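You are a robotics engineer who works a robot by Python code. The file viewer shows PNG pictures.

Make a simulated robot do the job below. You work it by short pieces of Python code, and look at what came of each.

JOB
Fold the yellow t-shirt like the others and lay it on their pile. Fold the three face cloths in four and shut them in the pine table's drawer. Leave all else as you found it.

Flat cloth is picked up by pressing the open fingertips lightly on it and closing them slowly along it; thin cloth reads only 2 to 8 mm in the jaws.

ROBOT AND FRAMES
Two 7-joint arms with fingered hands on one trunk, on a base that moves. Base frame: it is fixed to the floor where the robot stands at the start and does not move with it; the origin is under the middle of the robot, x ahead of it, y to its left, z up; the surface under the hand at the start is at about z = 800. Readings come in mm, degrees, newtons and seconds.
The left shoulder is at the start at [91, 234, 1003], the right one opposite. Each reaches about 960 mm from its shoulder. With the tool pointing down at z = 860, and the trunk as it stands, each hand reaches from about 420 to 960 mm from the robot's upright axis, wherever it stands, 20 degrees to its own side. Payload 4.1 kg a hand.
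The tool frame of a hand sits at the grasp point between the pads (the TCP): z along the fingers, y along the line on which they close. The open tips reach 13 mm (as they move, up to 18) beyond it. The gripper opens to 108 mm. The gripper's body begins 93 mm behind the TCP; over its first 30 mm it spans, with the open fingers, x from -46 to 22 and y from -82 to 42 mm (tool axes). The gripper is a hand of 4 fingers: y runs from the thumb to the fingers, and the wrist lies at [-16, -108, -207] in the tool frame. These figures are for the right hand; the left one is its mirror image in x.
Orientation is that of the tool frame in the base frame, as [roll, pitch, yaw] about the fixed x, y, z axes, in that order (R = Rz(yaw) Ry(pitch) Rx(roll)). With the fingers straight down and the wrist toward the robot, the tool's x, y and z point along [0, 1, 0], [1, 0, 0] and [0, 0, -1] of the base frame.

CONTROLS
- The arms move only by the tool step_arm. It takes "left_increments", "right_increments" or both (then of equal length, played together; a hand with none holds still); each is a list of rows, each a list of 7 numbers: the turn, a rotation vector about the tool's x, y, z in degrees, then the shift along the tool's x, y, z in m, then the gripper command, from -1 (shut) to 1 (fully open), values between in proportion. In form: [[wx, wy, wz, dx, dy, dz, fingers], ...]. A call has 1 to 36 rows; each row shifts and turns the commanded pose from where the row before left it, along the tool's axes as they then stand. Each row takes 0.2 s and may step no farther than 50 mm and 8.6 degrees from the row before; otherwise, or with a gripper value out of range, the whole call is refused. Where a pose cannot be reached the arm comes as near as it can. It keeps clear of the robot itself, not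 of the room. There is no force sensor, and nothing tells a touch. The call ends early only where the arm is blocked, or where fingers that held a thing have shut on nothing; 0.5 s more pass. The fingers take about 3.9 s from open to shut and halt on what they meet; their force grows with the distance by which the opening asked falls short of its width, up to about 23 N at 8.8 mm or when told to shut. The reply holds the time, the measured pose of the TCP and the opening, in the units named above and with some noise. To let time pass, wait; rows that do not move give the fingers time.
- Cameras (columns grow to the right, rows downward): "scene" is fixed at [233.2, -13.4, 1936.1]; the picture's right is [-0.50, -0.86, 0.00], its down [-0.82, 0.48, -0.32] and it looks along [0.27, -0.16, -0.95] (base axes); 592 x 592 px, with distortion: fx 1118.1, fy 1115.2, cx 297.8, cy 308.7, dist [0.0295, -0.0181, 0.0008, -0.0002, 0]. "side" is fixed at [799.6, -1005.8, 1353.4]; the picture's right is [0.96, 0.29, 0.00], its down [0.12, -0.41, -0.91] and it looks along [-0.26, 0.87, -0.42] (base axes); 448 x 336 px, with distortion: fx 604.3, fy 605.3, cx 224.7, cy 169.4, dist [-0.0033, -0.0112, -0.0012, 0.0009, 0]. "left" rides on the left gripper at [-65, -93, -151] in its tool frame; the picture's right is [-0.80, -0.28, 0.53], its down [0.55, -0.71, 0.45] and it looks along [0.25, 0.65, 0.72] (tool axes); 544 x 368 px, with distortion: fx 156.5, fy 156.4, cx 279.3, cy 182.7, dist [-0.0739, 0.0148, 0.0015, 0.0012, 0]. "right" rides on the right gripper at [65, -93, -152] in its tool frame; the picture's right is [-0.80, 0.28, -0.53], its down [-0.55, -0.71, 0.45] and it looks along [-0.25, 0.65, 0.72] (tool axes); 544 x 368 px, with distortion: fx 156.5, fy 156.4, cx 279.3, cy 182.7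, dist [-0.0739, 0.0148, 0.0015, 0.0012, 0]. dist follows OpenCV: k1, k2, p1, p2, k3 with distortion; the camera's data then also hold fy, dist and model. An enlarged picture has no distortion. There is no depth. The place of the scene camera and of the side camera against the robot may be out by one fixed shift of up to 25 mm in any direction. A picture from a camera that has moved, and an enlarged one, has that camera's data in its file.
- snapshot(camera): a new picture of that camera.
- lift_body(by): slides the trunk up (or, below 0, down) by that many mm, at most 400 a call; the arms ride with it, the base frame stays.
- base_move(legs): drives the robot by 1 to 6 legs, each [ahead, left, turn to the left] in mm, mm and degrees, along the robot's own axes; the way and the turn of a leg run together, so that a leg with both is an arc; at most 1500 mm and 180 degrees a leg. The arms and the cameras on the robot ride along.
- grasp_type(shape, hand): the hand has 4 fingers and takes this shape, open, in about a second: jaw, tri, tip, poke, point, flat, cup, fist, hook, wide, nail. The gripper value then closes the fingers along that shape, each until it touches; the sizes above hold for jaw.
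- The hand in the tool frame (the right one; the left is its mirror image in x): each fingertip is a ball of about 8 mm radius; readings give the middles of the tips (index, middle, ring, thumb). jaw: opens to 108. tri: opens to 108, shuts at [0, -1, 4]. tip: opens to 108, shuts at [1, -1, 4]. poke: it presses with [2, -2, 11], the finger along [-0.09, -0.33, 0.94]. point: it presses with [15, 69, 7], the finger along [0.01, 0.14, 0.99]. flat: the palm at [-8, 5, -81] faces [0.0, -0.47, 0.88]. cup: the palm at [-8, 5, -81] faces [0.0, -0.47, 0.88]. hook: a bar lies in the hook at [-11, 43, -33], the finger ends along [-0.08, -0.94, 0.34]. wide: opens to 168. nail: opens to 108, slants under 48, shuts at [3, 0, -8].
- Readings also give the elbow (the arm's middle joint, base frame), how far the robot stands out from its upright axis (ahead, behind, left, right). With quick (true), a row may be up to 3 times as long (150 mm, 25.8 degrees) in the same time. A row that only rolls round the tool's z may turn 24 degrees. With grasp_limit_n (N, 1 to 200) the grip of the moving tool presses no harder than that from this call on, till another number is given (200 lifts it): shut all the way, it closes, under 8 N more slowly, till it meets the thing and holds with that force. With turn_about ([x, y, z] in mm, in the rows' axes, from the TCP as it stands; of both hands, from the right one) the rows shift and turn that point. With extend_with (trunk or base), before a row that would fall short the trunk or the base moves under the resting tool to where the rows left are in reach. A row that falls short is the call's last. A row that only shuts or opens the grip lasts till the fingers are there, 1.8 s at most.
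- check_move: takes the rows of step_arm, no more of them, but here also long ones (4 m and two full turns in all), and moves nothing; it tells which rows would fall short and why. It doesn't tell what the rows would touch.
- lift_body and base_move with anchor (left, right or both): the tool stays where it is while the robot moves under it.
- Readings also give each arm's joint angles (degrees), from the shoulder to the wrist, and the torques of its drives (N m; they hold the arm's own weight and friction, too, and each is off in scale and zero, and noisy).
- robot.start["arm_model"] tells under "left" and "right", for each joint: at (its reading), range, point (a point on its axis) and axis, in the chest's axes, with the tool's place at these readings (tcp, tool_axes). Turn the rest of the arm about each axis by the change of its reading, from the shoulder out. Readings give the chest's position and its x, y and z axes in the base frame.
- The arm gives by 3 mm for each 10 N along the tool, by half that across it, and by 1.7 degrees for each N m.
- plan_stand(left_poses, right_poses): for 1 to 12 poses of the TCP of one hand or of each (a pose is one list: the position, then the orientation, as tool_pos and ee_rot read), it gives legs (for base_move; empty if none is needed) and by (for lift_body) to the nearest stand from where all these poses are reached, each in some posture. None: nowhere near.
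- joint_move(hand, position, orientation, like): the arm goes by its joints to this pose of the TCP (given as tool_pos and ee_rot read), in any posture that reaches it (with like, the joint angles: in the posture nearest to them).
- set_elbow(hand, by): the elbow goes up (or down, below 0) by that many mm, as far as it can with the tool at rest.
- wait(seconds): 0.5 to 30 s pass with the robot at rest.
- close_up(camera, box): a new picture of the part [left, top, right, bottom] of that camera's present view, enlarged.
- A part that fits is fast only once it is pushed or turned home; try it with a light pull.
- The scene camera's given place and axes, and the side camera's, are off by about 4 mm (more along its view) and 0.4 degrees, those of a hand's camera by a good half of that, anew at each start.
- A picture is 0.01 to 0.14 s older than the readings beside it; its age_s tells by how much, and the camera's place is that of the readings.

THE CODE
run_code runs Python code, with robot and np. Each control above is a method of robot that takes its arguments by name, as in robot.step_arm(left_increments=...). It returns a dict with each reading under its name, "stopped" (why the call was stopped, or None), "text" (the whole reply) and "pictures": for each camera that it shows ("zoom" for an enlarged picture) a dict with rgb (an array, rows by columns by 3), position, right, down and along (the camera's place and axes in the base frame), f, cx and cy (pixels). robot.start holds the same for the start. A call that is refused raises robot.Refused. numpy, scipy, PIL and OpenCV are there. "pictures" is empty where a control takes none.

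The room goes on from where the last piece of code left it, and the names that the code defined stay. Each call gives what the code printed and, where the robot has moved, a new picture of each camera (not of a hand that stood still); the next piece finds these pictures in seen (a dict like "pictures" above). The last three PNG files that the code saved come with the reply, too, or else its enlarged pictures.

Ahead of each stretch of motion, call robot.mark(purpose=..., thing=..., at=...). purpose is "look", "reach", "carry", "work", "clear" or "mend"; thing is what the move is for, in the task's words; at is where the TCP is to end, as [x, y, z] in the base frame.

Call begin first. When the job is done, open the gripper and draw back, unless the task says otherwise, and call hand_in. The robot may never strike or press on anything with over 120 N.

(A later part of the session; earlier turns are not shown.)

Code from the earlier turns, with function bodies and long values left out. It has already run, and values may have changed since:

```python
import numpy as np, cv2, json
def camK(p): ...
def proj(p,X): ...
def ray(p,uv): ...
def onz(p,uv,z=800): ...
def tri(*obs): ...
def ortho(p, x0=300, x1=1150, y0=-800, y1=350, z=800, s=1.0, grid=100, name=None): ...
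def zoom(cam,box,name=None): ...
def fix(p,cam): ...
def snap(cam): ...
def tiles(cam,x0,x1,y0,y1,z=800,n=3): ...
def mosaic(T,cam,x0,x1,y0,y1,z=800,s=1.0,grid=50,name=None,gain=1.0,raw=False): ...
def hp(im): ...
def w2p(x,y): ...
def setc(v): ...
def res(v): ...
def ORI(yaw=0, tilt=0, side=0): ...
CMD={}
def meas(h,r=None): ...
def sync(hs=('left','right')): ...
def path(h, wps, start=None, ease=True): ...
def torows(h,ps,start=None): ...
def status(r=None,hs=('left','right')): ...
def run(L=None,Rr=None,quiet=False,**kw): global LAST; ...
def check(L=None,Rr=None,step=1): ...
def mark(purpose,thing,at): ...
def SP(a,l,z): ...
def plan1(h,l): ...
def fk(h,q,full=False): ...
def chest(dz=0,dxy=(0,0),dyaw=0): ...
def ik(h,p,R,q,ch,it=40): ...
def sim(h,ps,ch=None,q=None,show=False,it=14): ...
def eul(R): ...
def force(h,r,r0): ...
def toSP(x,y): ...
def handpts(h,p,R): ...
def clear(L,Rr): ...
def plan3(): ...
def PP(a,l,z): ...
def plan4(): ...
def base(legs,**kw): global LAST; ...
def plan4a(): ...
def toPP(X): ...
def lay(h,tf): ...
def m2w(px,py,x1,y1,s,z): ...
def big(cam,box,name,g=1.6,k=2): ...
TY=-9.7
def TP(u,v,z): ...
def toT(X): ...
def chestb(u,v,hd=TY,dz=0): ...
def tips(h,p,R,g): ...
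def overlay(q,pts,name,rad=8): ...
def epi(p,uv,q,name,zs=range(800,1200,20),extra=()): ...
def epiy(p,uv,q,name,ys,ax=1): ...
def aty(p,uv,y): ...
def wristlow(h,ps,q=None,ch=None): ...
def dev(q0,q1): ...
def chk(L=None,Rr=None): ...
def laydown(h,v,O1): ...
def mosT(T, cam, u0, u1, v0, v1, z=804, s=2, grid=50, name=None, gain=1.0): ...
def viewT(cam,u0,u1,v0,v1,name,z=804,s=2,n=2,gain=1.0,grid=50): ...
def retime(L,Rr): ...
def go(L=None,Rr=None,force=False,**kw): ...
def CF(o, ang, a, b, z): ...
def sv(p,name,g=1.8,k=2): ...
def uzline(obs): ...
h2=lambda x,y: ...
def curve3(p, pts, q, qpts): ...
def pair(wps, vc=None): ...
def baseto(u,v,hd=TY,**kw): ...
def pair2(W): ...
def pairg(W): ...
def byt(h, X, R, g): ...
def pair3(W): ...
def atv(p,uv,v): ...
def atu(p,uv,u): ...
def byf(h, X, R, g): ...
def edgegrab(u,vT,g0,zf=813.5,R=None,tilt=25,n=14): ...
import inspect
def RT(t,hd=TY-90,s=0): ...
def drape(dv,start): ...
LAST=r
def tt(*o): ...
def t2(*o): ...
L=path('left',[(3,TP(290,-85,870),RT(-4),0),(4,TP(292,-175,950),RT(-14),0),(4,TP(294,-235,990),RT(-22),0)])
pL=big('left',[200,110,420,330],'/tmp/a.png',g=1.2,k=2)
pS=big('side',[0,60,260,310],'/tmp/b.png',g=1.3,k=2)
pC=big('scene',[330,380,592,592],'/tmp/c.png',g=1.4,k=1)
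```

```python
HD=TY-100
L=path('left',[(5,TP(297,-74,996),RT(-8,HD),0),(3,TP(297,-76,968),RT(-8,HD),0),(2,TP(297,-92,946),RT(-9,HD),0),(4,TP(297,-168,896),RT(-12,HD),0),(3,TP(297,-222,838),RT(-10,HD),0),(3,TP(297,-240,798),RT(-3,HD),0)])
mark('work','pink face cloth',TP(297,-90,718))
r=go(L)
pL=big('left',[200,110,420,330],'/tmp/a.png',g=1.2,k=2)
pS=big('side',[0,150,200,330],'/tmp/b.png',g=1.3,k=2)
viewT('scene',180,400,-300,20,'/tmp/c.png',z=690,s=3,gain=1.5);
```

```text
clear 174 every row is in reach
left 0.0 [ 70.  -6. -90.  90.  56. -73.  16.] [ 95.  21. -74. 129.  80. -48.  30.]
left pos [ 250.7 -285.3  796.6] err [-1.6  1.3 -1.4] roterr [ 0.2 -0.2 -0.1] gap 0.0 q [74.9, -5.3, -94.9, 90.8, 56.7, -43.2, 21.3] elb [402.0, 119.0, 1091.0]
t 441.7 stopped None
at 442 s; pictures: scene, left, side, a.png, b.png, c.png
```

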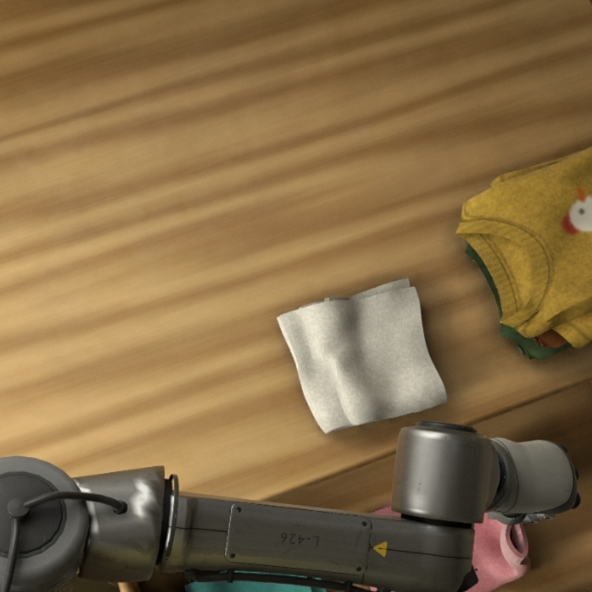

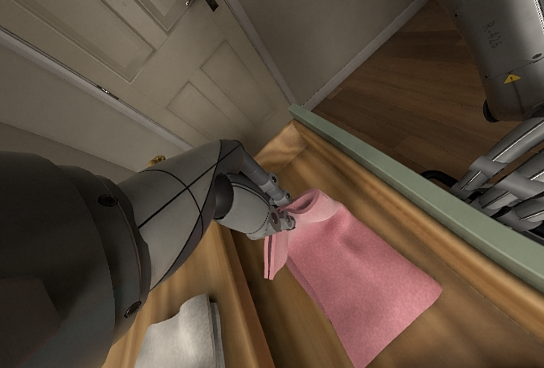

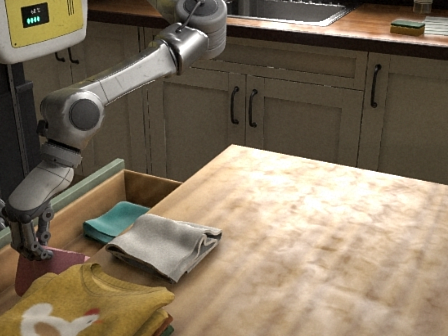

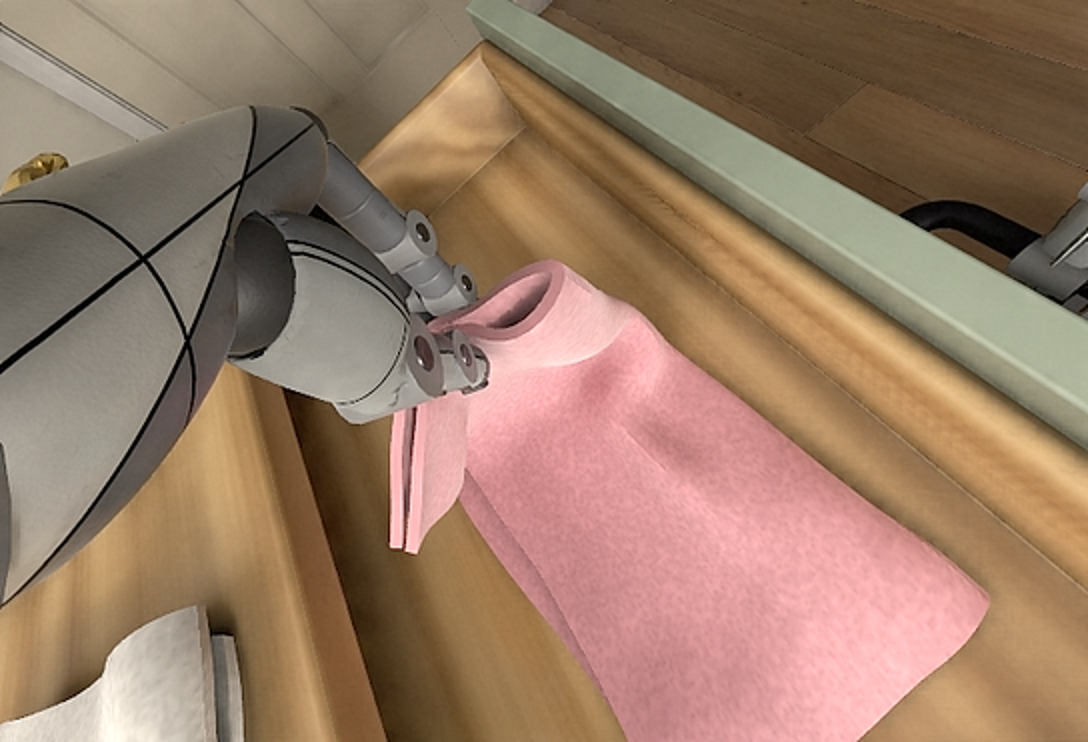

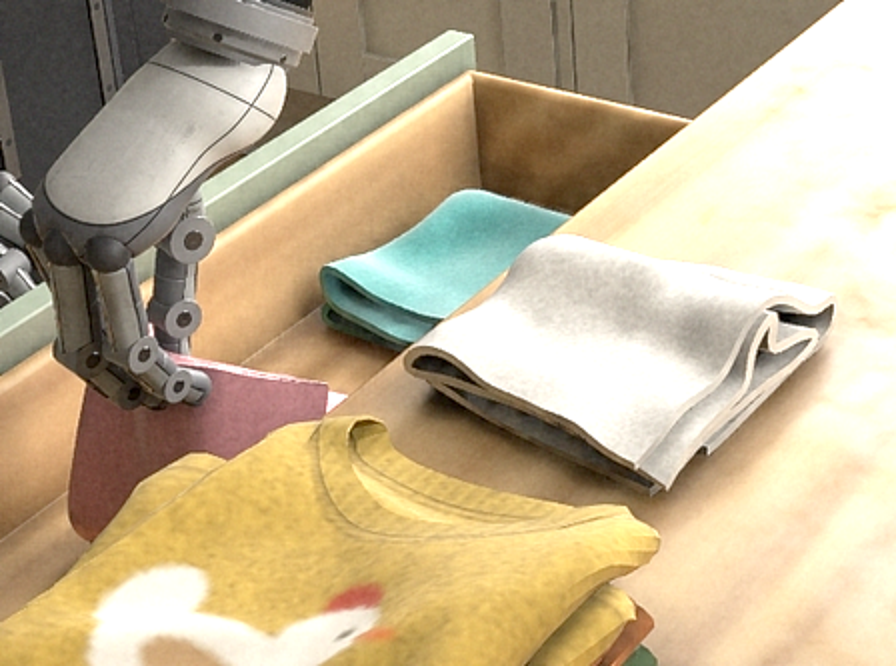

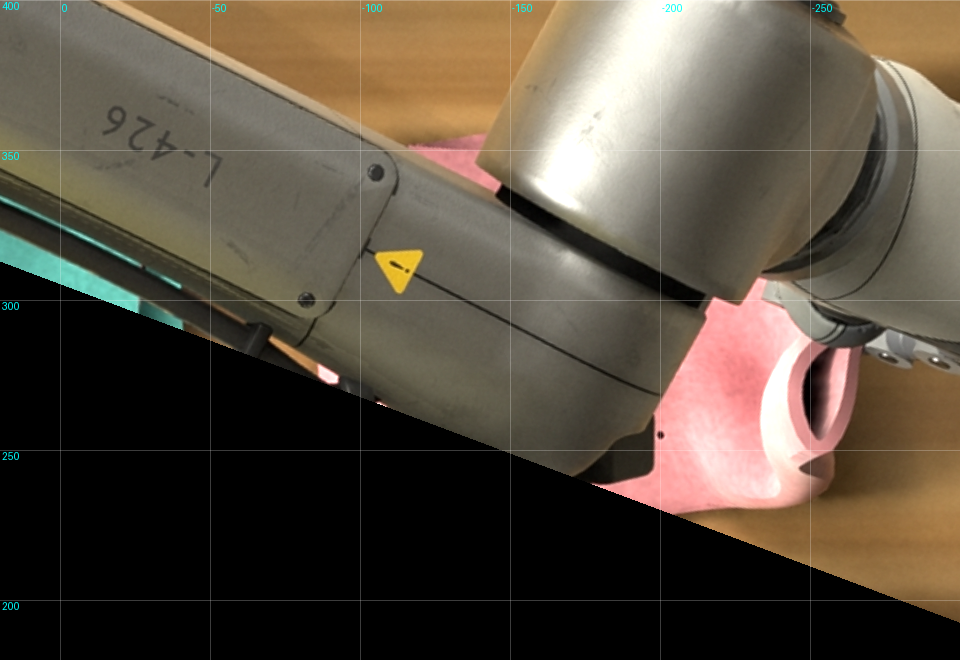

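```python
viewT('left',180,400,-290,-20,'/tmp/a.png',z=688,s=3,gain=1.1);
pL=big('left',[240,170,460,368],'/tmp/b.png',g=1.1,k=2)
```

```text
at 442 s; pictures: a.png, b.png
```

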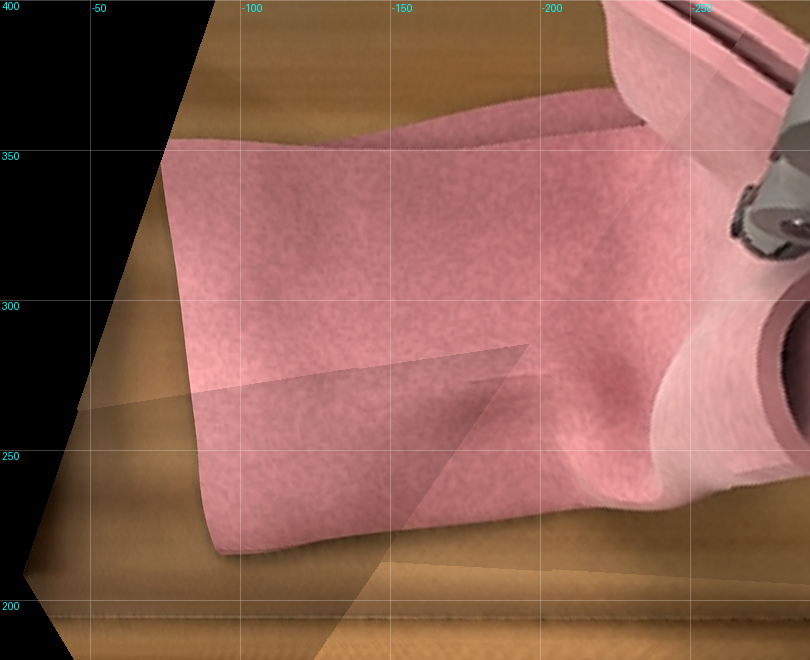

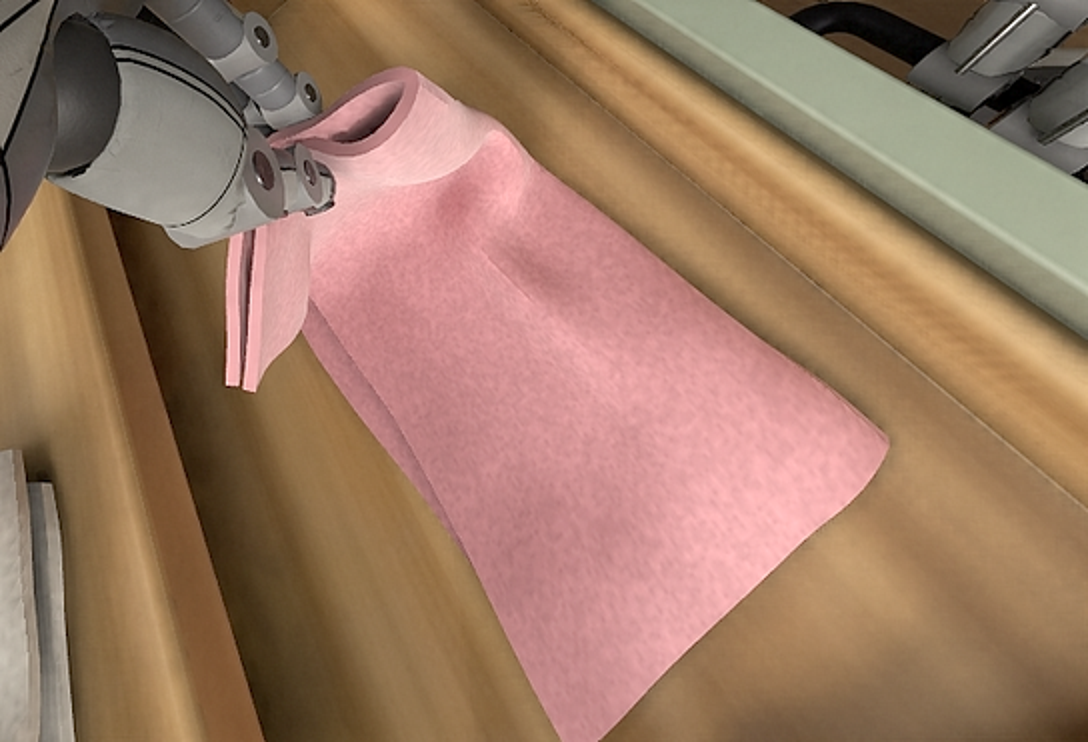

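```python
HD=TY-96
L=path('left',[(3,TP(295,-212,792),RT(7,TY-99),0),(3,TP(288,-160,765),RT(19,TY-97),0),(4,TP(280,-110,725),RT(29,HD),0)])
r=go(L)
pL=big('left',[200,110,420,330],'/tmp/a.png',g=1.2,k=2)
pS=big('side',[0,150,200,330],'/tmp/b.png',g=1.3,k=2)
viewT('scene',180,400,-300,20,'/tmp/c.png',z=700,s=3,gain=1.5);
```

```text
clear 104 every row is in reach
left 0.0 [ 40.  -4. -95.  92.  22. -42.  16.] [ 74.  21. -94. 104.  55. -11.  24.]
left pos [ 255.7 -154.3  724.1] err [-1.8  1.3 -0.9] roterr [-0.  -0.4 -0.4] gap 0.0 q [39.6, 21.2, -94.1, 103.0, 21.9, -11.8, 15.3] elb [351.0, 359.0, 934.0]
t 444.2 stopped None
at 444 s; pictures: scene, left, side, a.png, b.png, c.png
```

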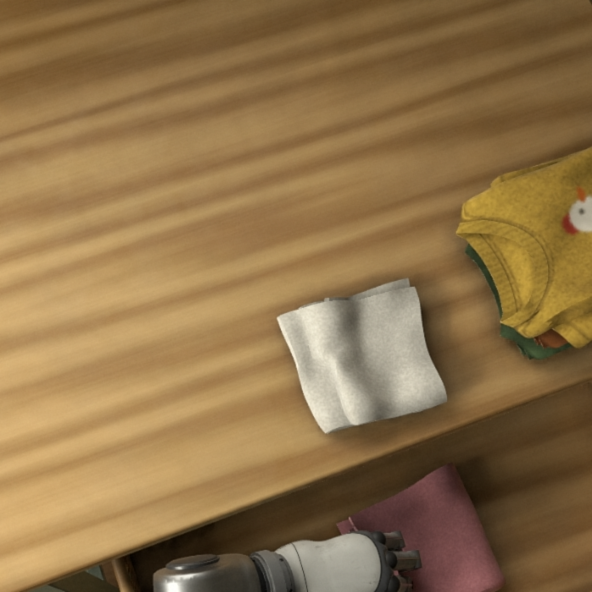

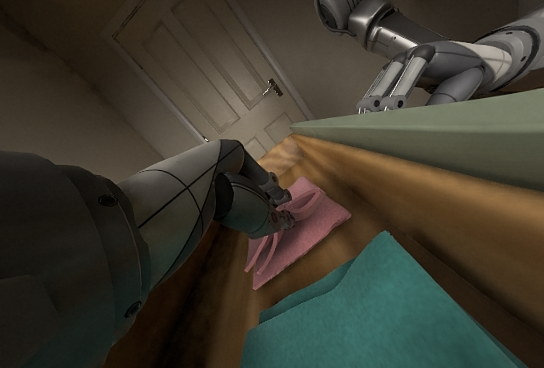

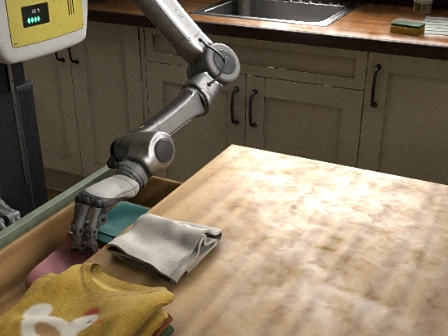

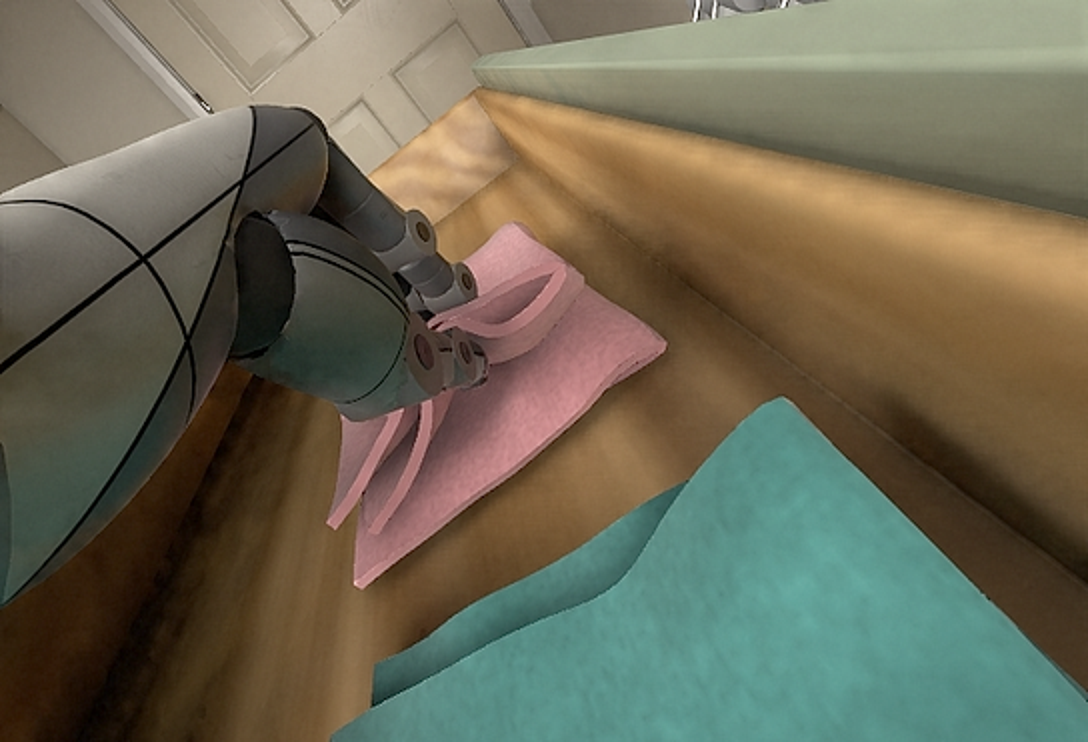

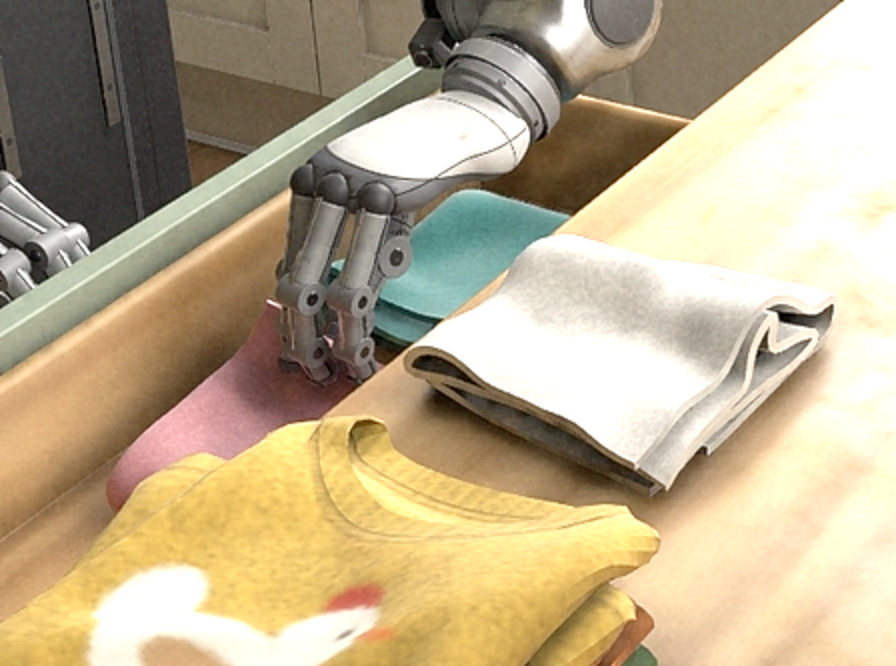

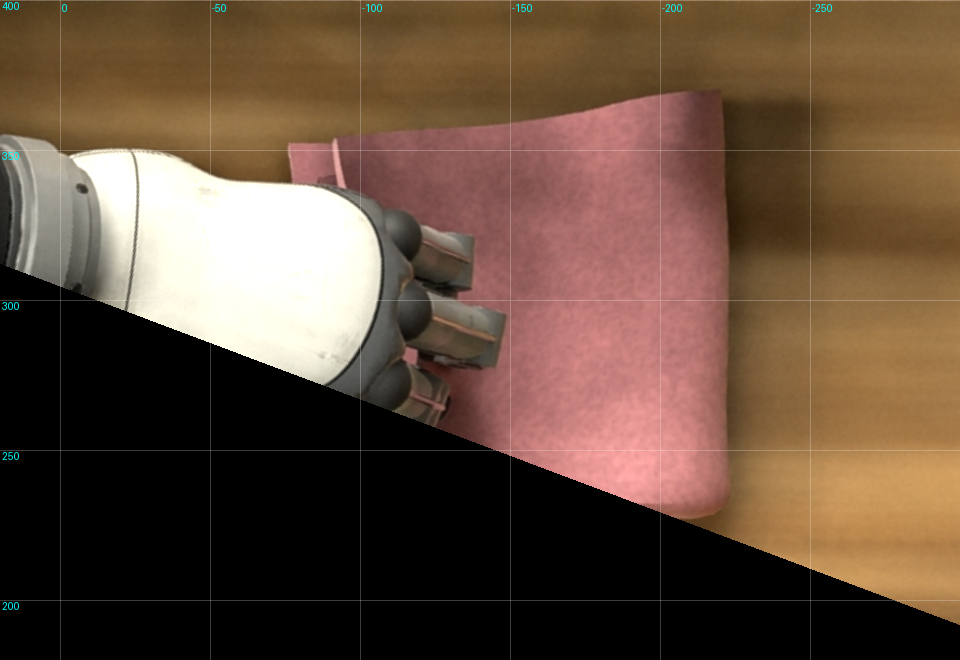

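```python
L=path('left',[(3,TP(280,-102,724),RT(28,HD),14),(3,TP(280,-90,728),RT(26,HD),30),(3,TP(282,-80,762),RT(18,HD),42),(5,TP(300,-130,890),RT(0,TY-90),60)])
mark('clear','pink face cloth',TP(300,-130,890))
r=go(L)
pL=big('left',[220,130,440,350],'/tmp/a.png',g=1.2,k=2)
pS=big('side',[0,150,240,330],'/tmp/b.png',g=1.1,k=2)
viewT('left',180,400,-280,20,'/tmp/c.png',z=700,s=3,gain=1.3);
```

```text
clear 104 every row is in reach
left 0.0 [ 40.  14. -95. 102.  23. -57.  16.] [ 71.  24. -87. 120.  45. -11.  37.]
left pos [ 271.6 -178.2  888.9] err [-2.2  0.5 -1.1] roterr [ 0.2 -0.   0. ] gap 56.3 q [71.1, 13.4, -87.0, 120.3, 44.7, -57.7, 38.1] elb [454.0, 235.0, 1096.0]
t 447.5 stopped None
at 447 s; pictures: scene, left, side, a.png, b.png, c.png
```

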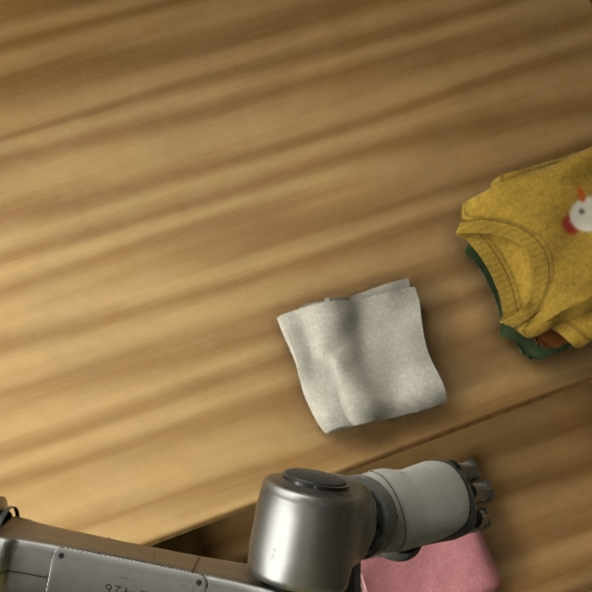

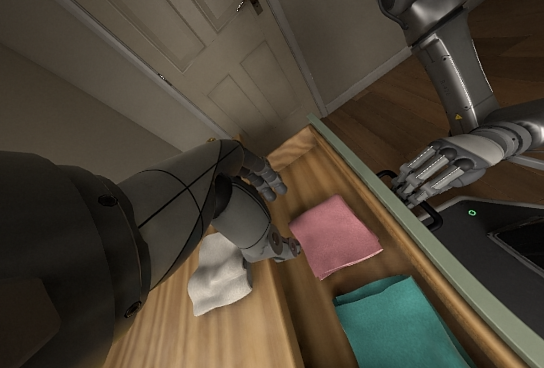

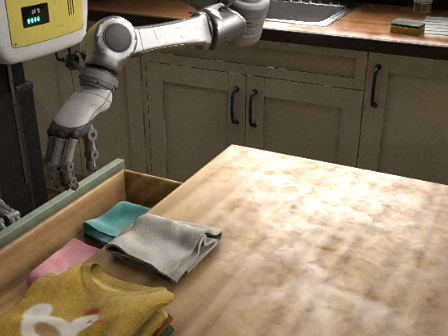

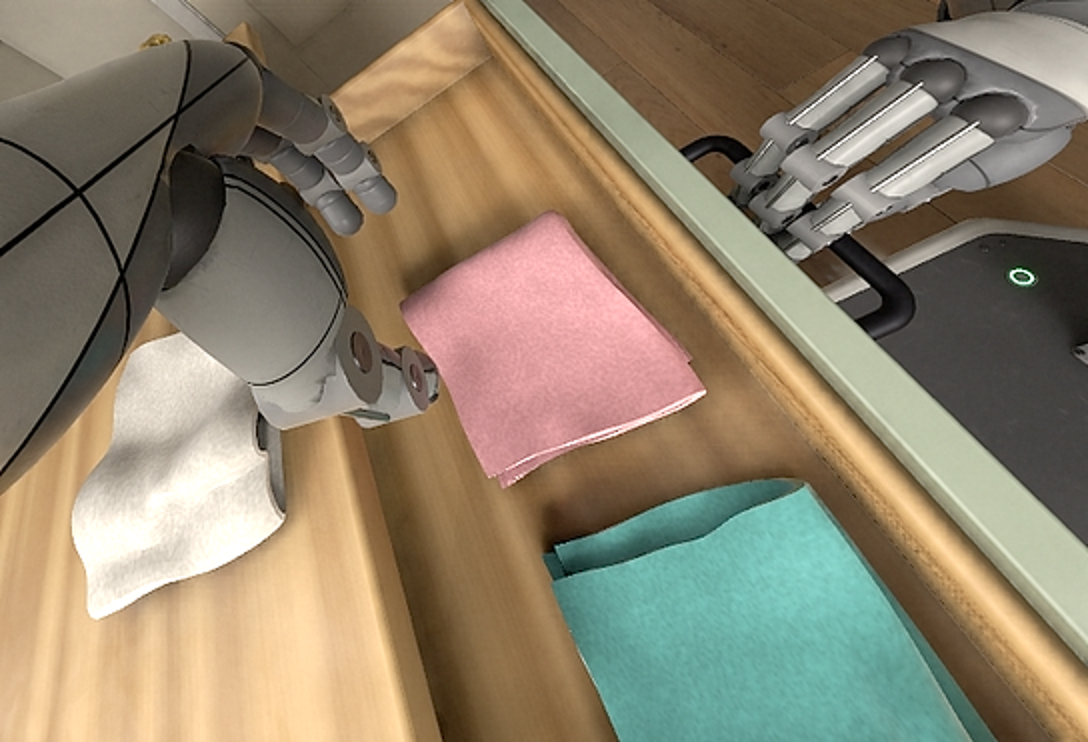

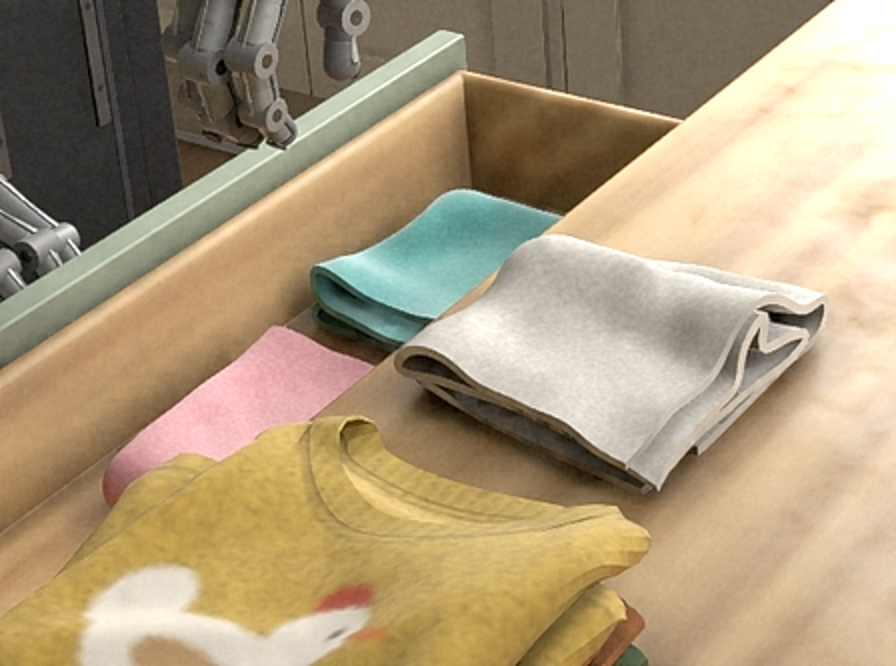

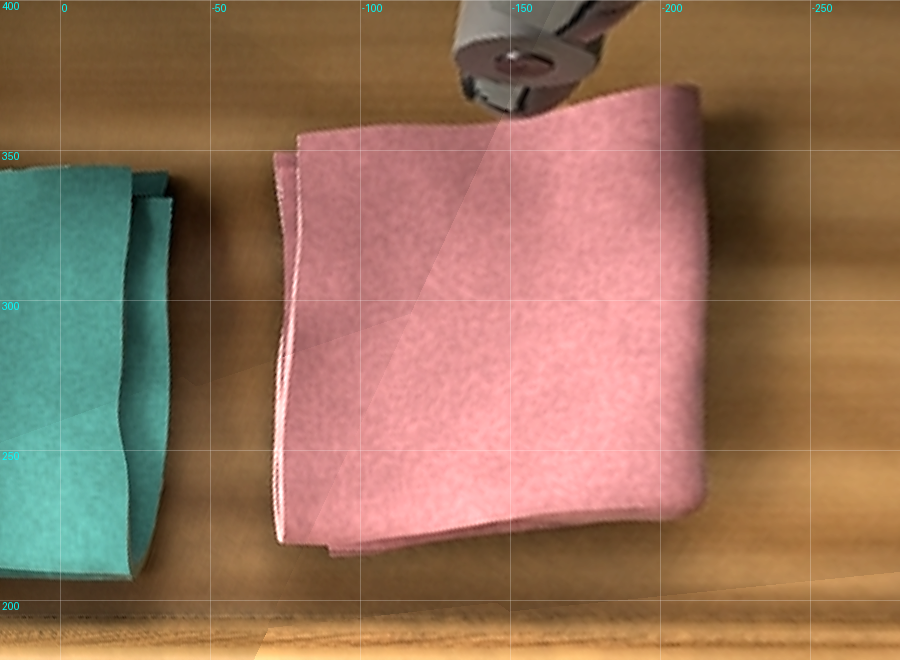

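```python
pS=big('side',[100,205,230,290],'/tmp/a.png',g=0.95,k=3)
pL=big('left',[175,220,275,325],'/tmp/b.png',g=0.9,k=2)
viewT('scene',370,610,-330,-50,'/tmp/c.png',z=820,s=4,gain=1.1,grid=25);
```

```text
at 447 s; pictures: a.png, b.png, c.png
```

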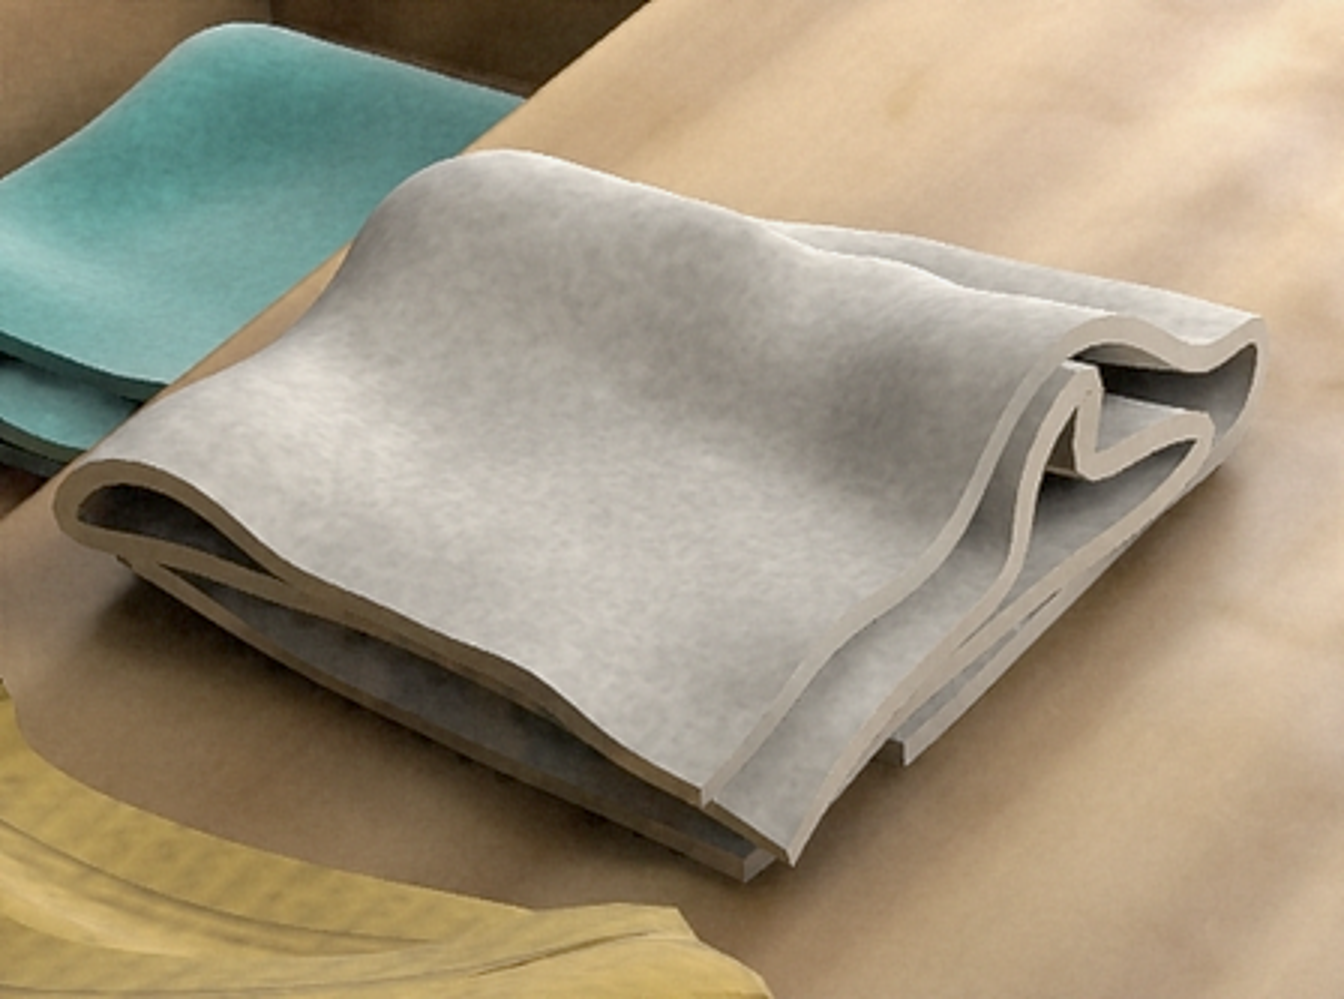

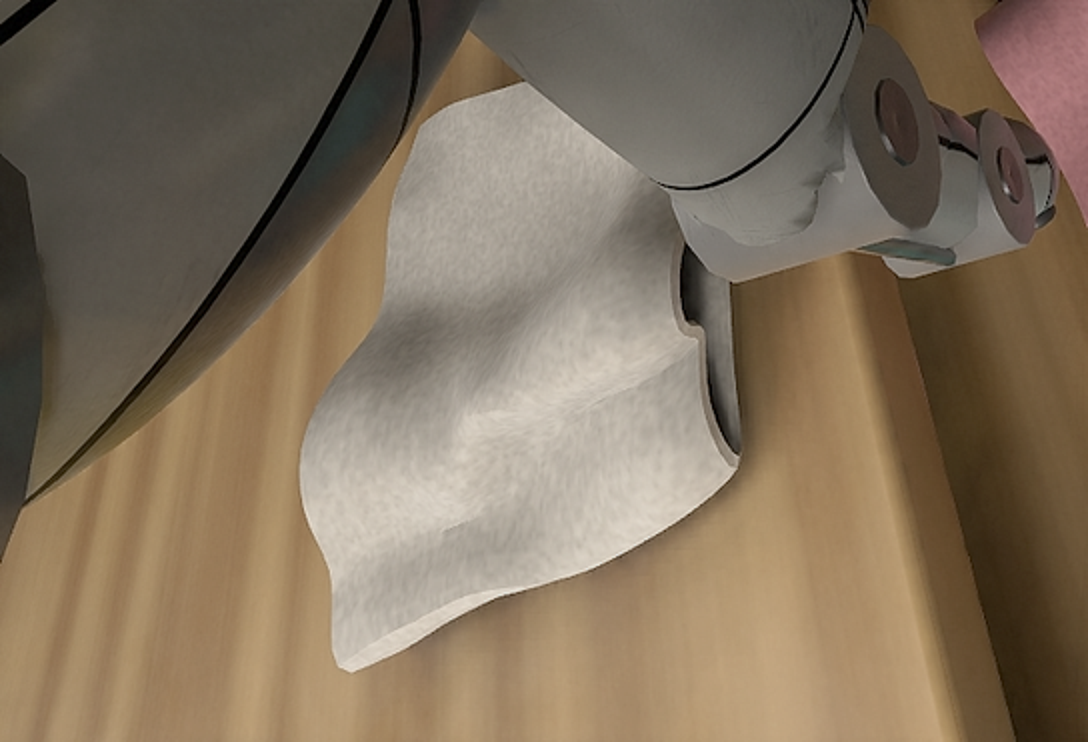

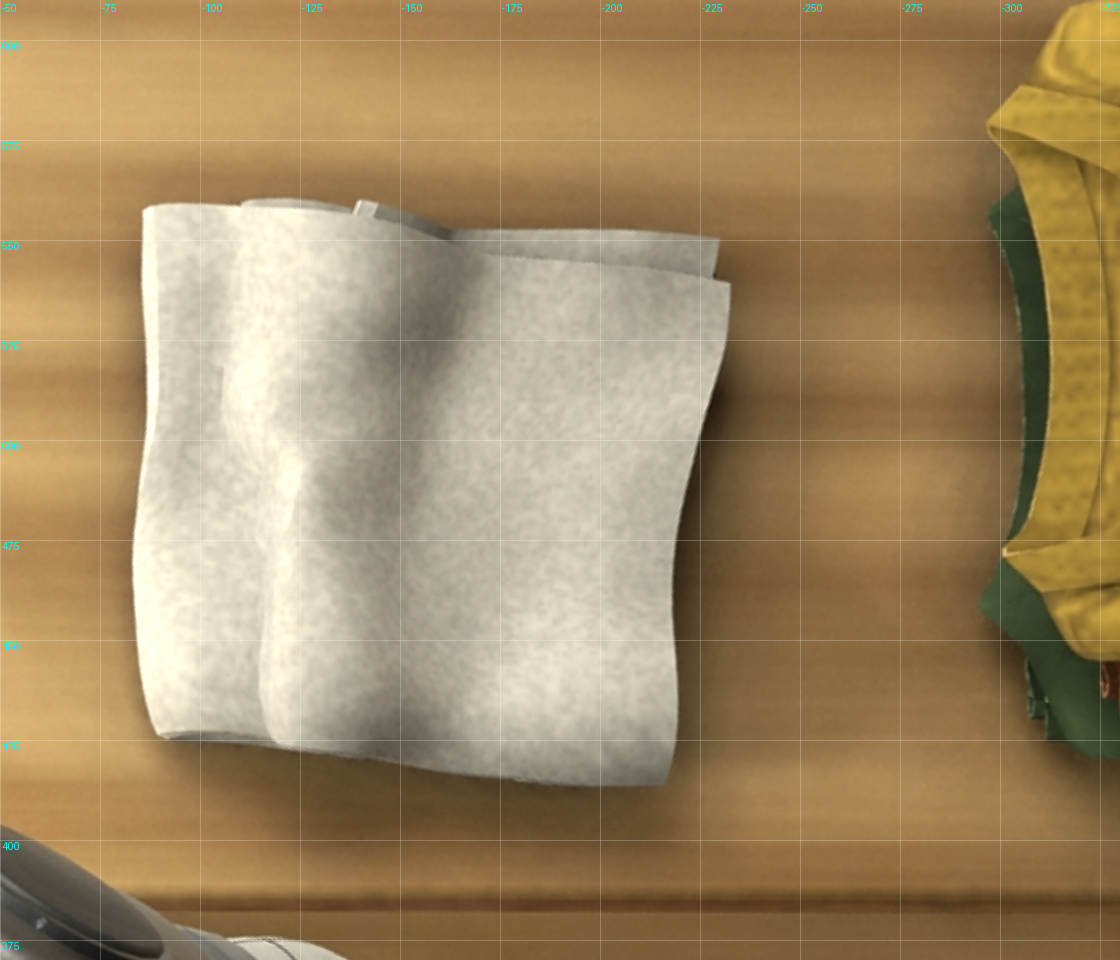

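```python
for nm,uv,v in (('loop top',(100,462),-216),('loop bottom',(100,548),-216),('L1',(290,565),-219),('L2 bottom',(290,605),-219),('L1',(420,622),-220),('L2 bottom',(420,655),-220),('L1',(540,672),-226),('L2 bottom',(540,712),-226),('L1 corner',(705,790),-232),('L2 corner',(792,860),-230)):
    print(nm,np.round(atv(pS,uv,v)))
for nm,uv in (('L3 near',(125,565)),('L3',(240,640)),('L3',(330,692)),('L3',(480,762)),('L3 corner',(745,880)),('L4 corner',(905,764))):
    print(nm,[np.round(toT(onz(pS,uv,z)[0])) for z in (800,805,810)])
for nm,uv,v in (('hump near',(510,150),-125),('hump far',(1110,315),-125),('fold far',(1260,318),-87)): print(nm,np.round(atv(pS,uv,v)))
```

```text
loop top [ 424. -216.  831.]
loop bottom [ 422. -216.  815.]
L1 [ 460. -219.  824.]
L2 bottom [ 460. -219.  817.]
L1 [ 484. -220.  822.]
L2 bottom [ 483. -220.  816.]
L1 [ 509. -226.  824.]
L2 bottom [ 508. -226.  817.]
L1 corner [ 540. -232.  817.]
L2 corner [ 553. -230.  808.]
L3 near [array([ 414., -200.,  800.]), array([ 419., -206.,  805.]), array([ 424., -212.,  810.])]
L3 [array([ 442., -209.,  800.]), array([ 447., -215.,  805.]), array([ 452., -222.,  810.])]
L3 [array([ 463., -215.,  800.]), array([ 467., -221.,  805.]), array([ 472., -227.,  810.])]
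L3 [array([ 493., -220.,  800.]), array([ 497., -226.,  805.]), array([ 501., -232.,  810.])]
L3 corner [array([ 544., -228.,  800.]), array([ 547., -234.,  805.]), array([ 551., -240.,  810.])]
L4 corner [array([ 550., -193.,  800.]), array([ 554., -199.,  805.]), array([ 558., -205.,  810.])]
hump near [ 440. -125.  843.]
hump far [ 550. -125.  841.]
fold far [557. -87. 822.]
at 447 s; pictures: none, as the robot has not moved
```

```python
print(LAST['stands out'],LAST['robot x, y, heading'],LAST['trunk travel left (down, up)'])
pL=big('left',[360,0,544,330],'/tmp/a.png',g=2.2,k=2)
pS=big('side',[0,0,200,300],'/tmp/b.png',g=1.8,k=2)
def WR(h,p,R): return toT(np.array(p)+R.apply([16 if h=='left' else -16,-108,-207]))
print('right wrist',WR('right',*CMD['right'][:2]),'elbow',toT(LAST['right_elbow']),'cam',toT(CMD['right'][0]+CMD['right'][1].apply([65,-93,-152])))
keyL=[(TP(472,-205,815),RT(-10),50),(TP(472,-200,830),RT(-15),0),(TP(480,-90,1000),RT(-5),0),(TP(440,-100,1090),RT(-5),0),(TP(297,-230,996),RT(-8,TY-100),0),(TP(297,-320,896),RT(-12,TY-100),0),(TP(297,-378,810),RT(-3,TY-100),0),(TP(280,-258,725),RT(29,TY-96),0)]
for (u,v,hd) in ((-43,96,TY),(-43,50,TY),(-43,0,TY),(-43,-60,TY),(-43,96,TY-15),(-43,96,TY-25),(-43,60,TY-15),(-43,60,TY-25)):
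    ch=chestb(u,v,hd);q=LAST['left_joint angles'];out=[]
    for p,R,g in keyL:
        q,e,a,elb,wr=ik('left',p,R,q,ch,40);out.append((int(round(e+5*a)),int(q[1]),int(q[3]),int(q[5])))
    q,e,a,elb,wr=ik('right',*CMD['right'][:2],LAST['right_joint angles'],ch,40)
    print((u,v,round(hd-TY)),out,'R',round(e+5*a),np.round(q),np.round(toT(elb)))
```

```text
[530.0, 290.0, 310.0, 550.0] [-25.7, 102.2, -10.1] [-722.0, 218.0]
right wrist [ -95.4 -140.   692.4] elbow [ -82.9 -375.3  925. ] cam [-38.8 -59.  685.7]
(-43, 96, 0) [(0, -4, 67, -47), (0, -5, 66, -53), (0, 23, 101, -53), (0, 25, 106, -58), (0, 1, 101, -53), (0, -18, 71, -50), (153, -21, 53, -38), (0, 0, 80, -9)] R 0 [ -19.   42.  -76.   84. -117.  -98.  141.] [ -94. -375.  928.]
(-43, 50, 0) [(0, 3, 78, -46), (0, 2, 77, -52), (0, 29, 107, -53), (0, 31, 112, -58), (0, 7, 110, -53), (0, -11, 84, -50), (0, -20, 67, -38), (0, 6, 87, -10)] R 0 [ -19.   37.  -77.   83. -119.  -97.  136.] [ -96. -393.  908.]
(-43, 0, 0) [(0, 11, 88, -45), (0, 10, 87, -51), (0, 37, 113, -52), (0, 39, 118, -56), (0, 14, 119, -53), (0, -3, 96, -51), (0, -11, 81, -39), (0, 13, 94, -10)] R 0 [ -18.   31.  -79.   82. -120.  -96.  132.] [ -96. -409.  888.]
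(-43, -60, 0) [(0, 20, 97, -45), (0, 18, 96, -51), (0, 45, 118, -50), (0, 48, 124, -55), (0, 23, 128, -53), (0, 4, 108, -52), (0, -2, 94, -41), (0, 21, 101, -9)] R 0 [ -18.   24.  -80.   78. -121.  -95.  128.] [ -95. -422.  868.]
(-43, 96, -15) [(0, 16, 86, -47), (0, 15, 85, -53), (0, 42, 115, -53), (0, 43, 120, -59), (0, 16, 113, -57), (0, -1, 87, -53), (0, -9, 70, -40), (0, 11, 88, -14)] R 0 [  -7.   44.  -84.   86. -118.  -89.  141.] [-145. -378.  919.]
(-43, 96, -25) [(0, 29, 97, -48), (0, 29, 96, -54), (0, 56, 124, -53), (0, 57, 129, -59), (0, 27, 121, -60), (0, 10, 96, -56), (0, 2, 81, -43), (0, 19, 94, -16)] R 0 [   0.   43.  -88.   87. -118.  -83.  142.] [-181. -372.  915.]
(-43, 60, -15) [(0, 21, 93, -47), (0, 20, 92, -53), (0, 48, 120, -53), (0, 49, 125, -58), (0, 21, 119, -57), (0, 4, 95, -54), (0, -3, 80, -42), (0, 16, 93, -14)] R 0 [  -8.   40.  -85.   86. -118.  -89.  137.] [-145. -392.  904.]
(-43, 60, -25) [(0, 34, 102, -48), (0, 34, 102, -54), (0, 62, 128, -52), (0, 62, 133, -58), (0, 31, 127, -61), (0, 15, 104, -57), (0, 8, 90, -45), (0, 24, 98, -16)] R 0 [  -1.   40.  -89.   86. -119.  -82.  139.] [-180. -386.  900.]
at 447 s; pictures: a.png, b.png
```

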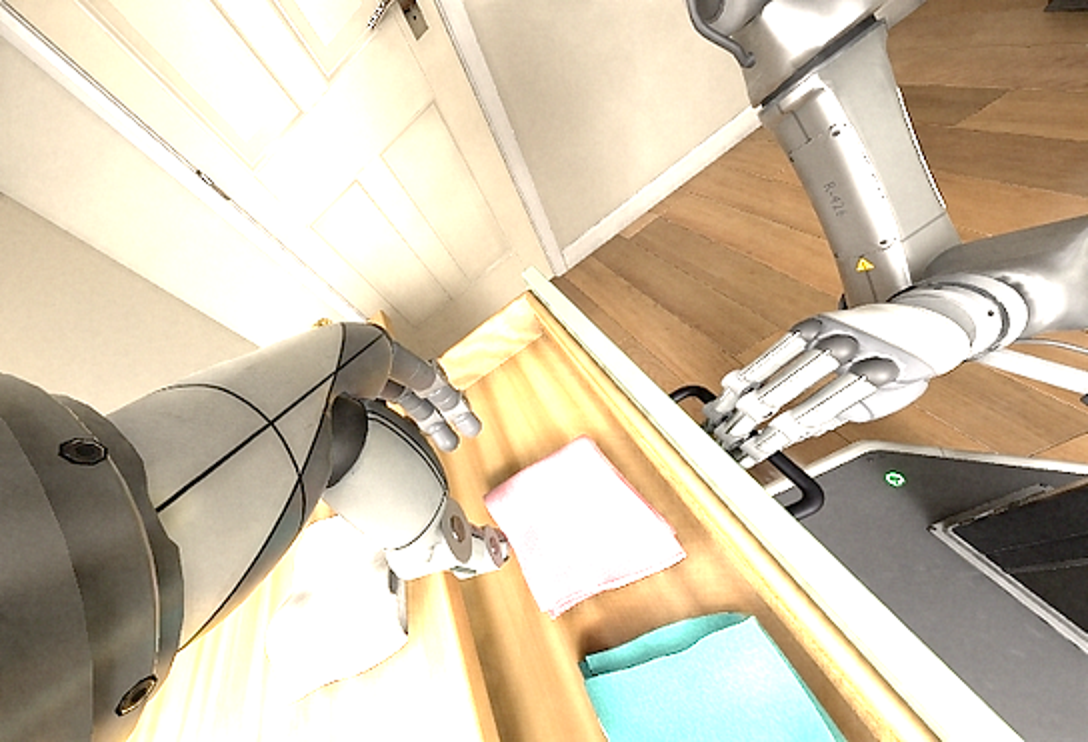

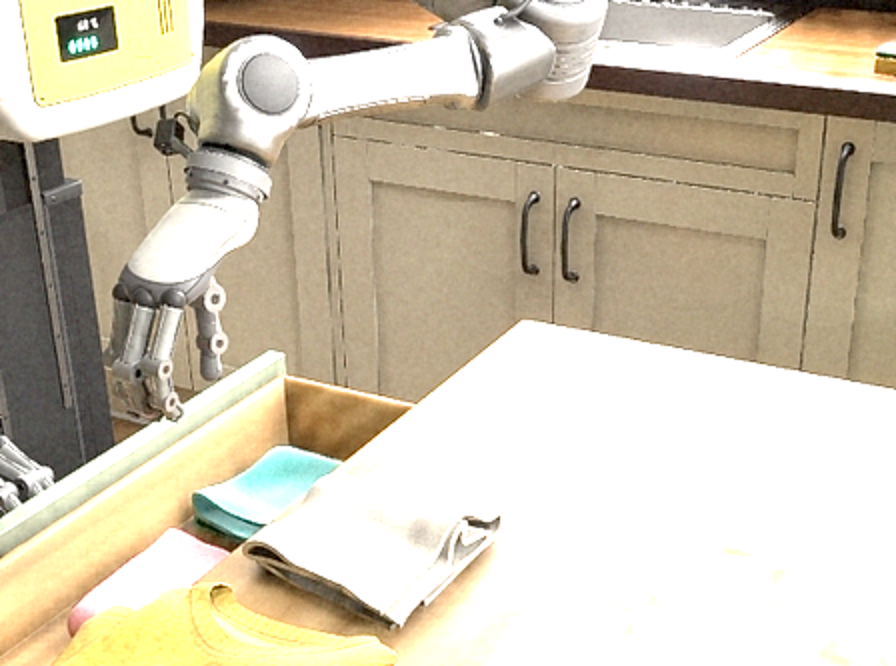

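```python
for z in (150,200,250,300,350):
    print(z,'col corner',np.round(toT(onz(pL,(935,527),z)[0])),'col far right',np.round(toT(onz(pL,(1045,488),z)[0])),'base corner',np.round(toT(onz(pL,(865,443),z)[0])))
for v in (0,20,40): print(v,np.round(atv(pS,(50,400),v)),np.round(atv(pS,(100,400),192-v)))
```

```text
150 col corner [-153.  -24.  150.] col far right [-295.  -18.  150.] base corner [-198. -176.  150.]
200 col corner [-132.  -24.  200.] col far right [-265.  -20.  200.] base corner [-174. -168.  200.]
250 col corner [-110.  -25.  250.] col far right [-235.  -20.  250.] base corner [-150. -161.  250.]
300 col corner [-88. -26. 300.] col far right [-206.  -22.  300.] base corner [-125. -153.  300.]
350 col corner [-66. -27. 350.] col far right [-176.  -22.  350.] base corner [-101. -145.  350.]
0 [ 18.  -0. 758.] [-108.  192.  646.]
20 [ -4.  20. 745.] [-88. 172. 659.]
40 [-25.  40. 731.] [-68. 152. 672.]
at 447 s; pictures: none, as the robot has not moved
```

```python
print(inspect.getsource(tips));print(LAST['left_fingertips'],LAST['left_finger_gap'],LAST['right_fingertips'])
print(robot.start.get('left_fingertips'))
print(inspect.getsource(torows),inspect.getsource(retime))
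pS=big('side',[10,90,90,170],'/tmp/b.png',g=1.2,k=2)
```

```text
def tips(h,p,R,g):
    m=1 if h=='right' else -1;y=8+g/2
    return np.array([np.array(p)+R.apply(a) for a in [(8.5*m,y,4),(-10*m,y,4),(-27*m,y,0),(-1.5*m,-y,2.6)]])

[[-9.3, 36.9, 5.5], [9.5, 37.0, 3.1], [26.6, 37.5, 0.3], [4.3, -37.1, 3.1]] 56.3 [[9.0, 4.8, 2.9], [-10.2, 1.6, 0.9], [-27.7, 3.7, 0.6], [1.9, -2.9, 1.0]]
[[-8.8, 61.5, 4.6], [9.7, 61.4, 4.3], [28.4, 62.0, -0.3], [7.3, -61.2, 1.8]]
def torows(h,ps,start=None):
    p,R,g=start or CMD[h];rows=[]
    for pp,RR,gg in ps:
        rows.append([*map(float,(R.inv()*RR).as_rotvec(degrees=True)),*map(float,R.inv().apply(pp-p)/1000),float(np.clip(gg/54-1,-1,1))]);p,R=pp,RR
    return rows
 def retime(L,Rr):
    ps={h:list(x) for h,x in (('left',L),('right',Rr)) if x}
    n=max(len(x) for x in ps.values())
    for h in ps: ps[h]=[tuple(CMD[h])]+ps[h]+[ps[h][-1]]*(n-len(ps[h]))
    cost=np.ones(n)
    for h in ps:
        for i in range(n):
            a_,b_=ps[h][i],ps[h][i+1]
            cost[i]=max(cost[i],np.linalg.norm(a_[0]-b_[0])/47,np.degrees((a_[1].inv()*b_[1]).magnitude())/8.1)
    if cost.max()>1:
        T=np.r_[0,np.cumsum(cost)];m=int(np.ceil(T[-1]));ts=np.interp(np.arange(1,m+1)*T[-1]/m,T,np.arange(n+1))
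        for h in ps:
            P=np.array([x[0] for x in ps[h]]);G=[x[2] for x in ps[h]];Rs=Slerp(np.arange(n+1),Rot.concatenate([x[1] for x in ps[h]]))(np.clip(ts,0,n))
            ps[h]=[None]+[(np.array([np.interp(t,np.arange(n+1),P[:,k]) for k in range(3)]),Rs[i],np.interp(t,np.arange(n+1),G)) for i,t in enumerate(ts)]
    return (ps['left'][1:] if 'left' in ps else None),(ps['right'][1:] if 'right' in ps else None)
at 447 s; pictures: b.png
```

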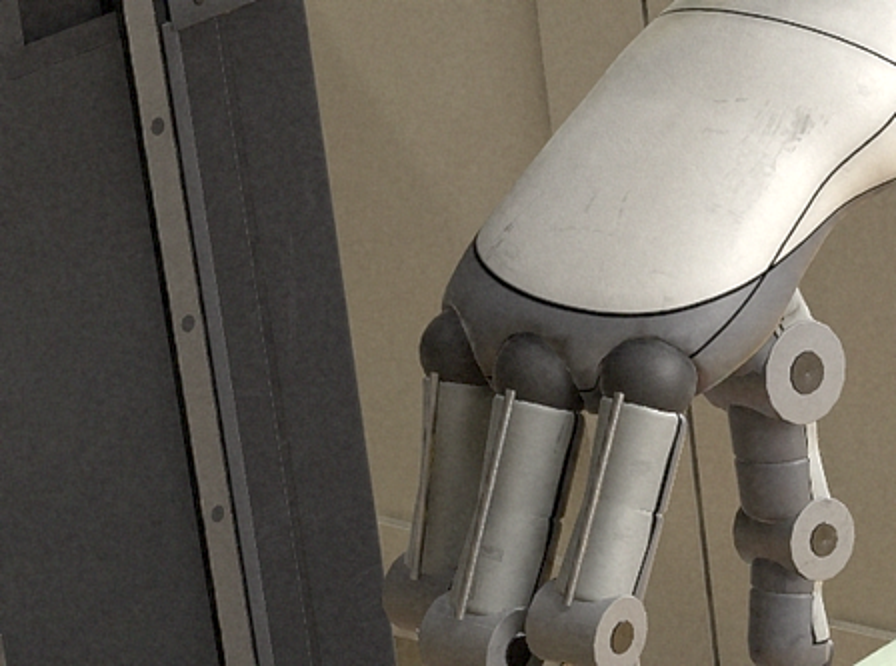

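```python
HW=TY-97
def RW(t): return ORI(HW,t,-7)
def FW(v,z,t,g,u=483): return byf('left',TP(u,v,z),RW(t),g)
L=path('left',[(5,FW(-225,890,-12,46,u=450),RW(-12),46),(3,FW(-237,850,-17,42),RW(-17),42),(4,FW(-237,813,-17,42),RW(-17),42)])
mark('reach','white face cloth',FW(-200,822,-26,4))
r=go(L)
def tipsT(h='left'):
    p,R=meas(h);return np.round([toT(p+R.apply(a)) for a in LAST[h+'_fingertips']],1)
print(tipsT())
pS=big('side',[100,205,230,300],'/tmp/a.png',g=0.95,k=3)
pL=big('left',[220,150,360,290],'/tmp/b.png',g=1.0,k=2)
```

```text
clear 199 left hand would fall short: row 9, 10, 11, 12 (row 9: the arm would meet the robot's body; short by 10.0 mm and 0.0 degrees; the last pose i
left 0.0 [ 73. -17. -86.  39.  50. -64. -27.] [ 88.  13. -80. 117.  99. -51.  35.]
NOT RUN
[[ 288.4 -166.8  883.3]
 [ 307.2 -166.9  885.7]
 [ 324.3 -167.4  888.5]
 [ 302.   -92.8  885.9]]
at 447 s; pictures: scene, side, a.png, b.png
```

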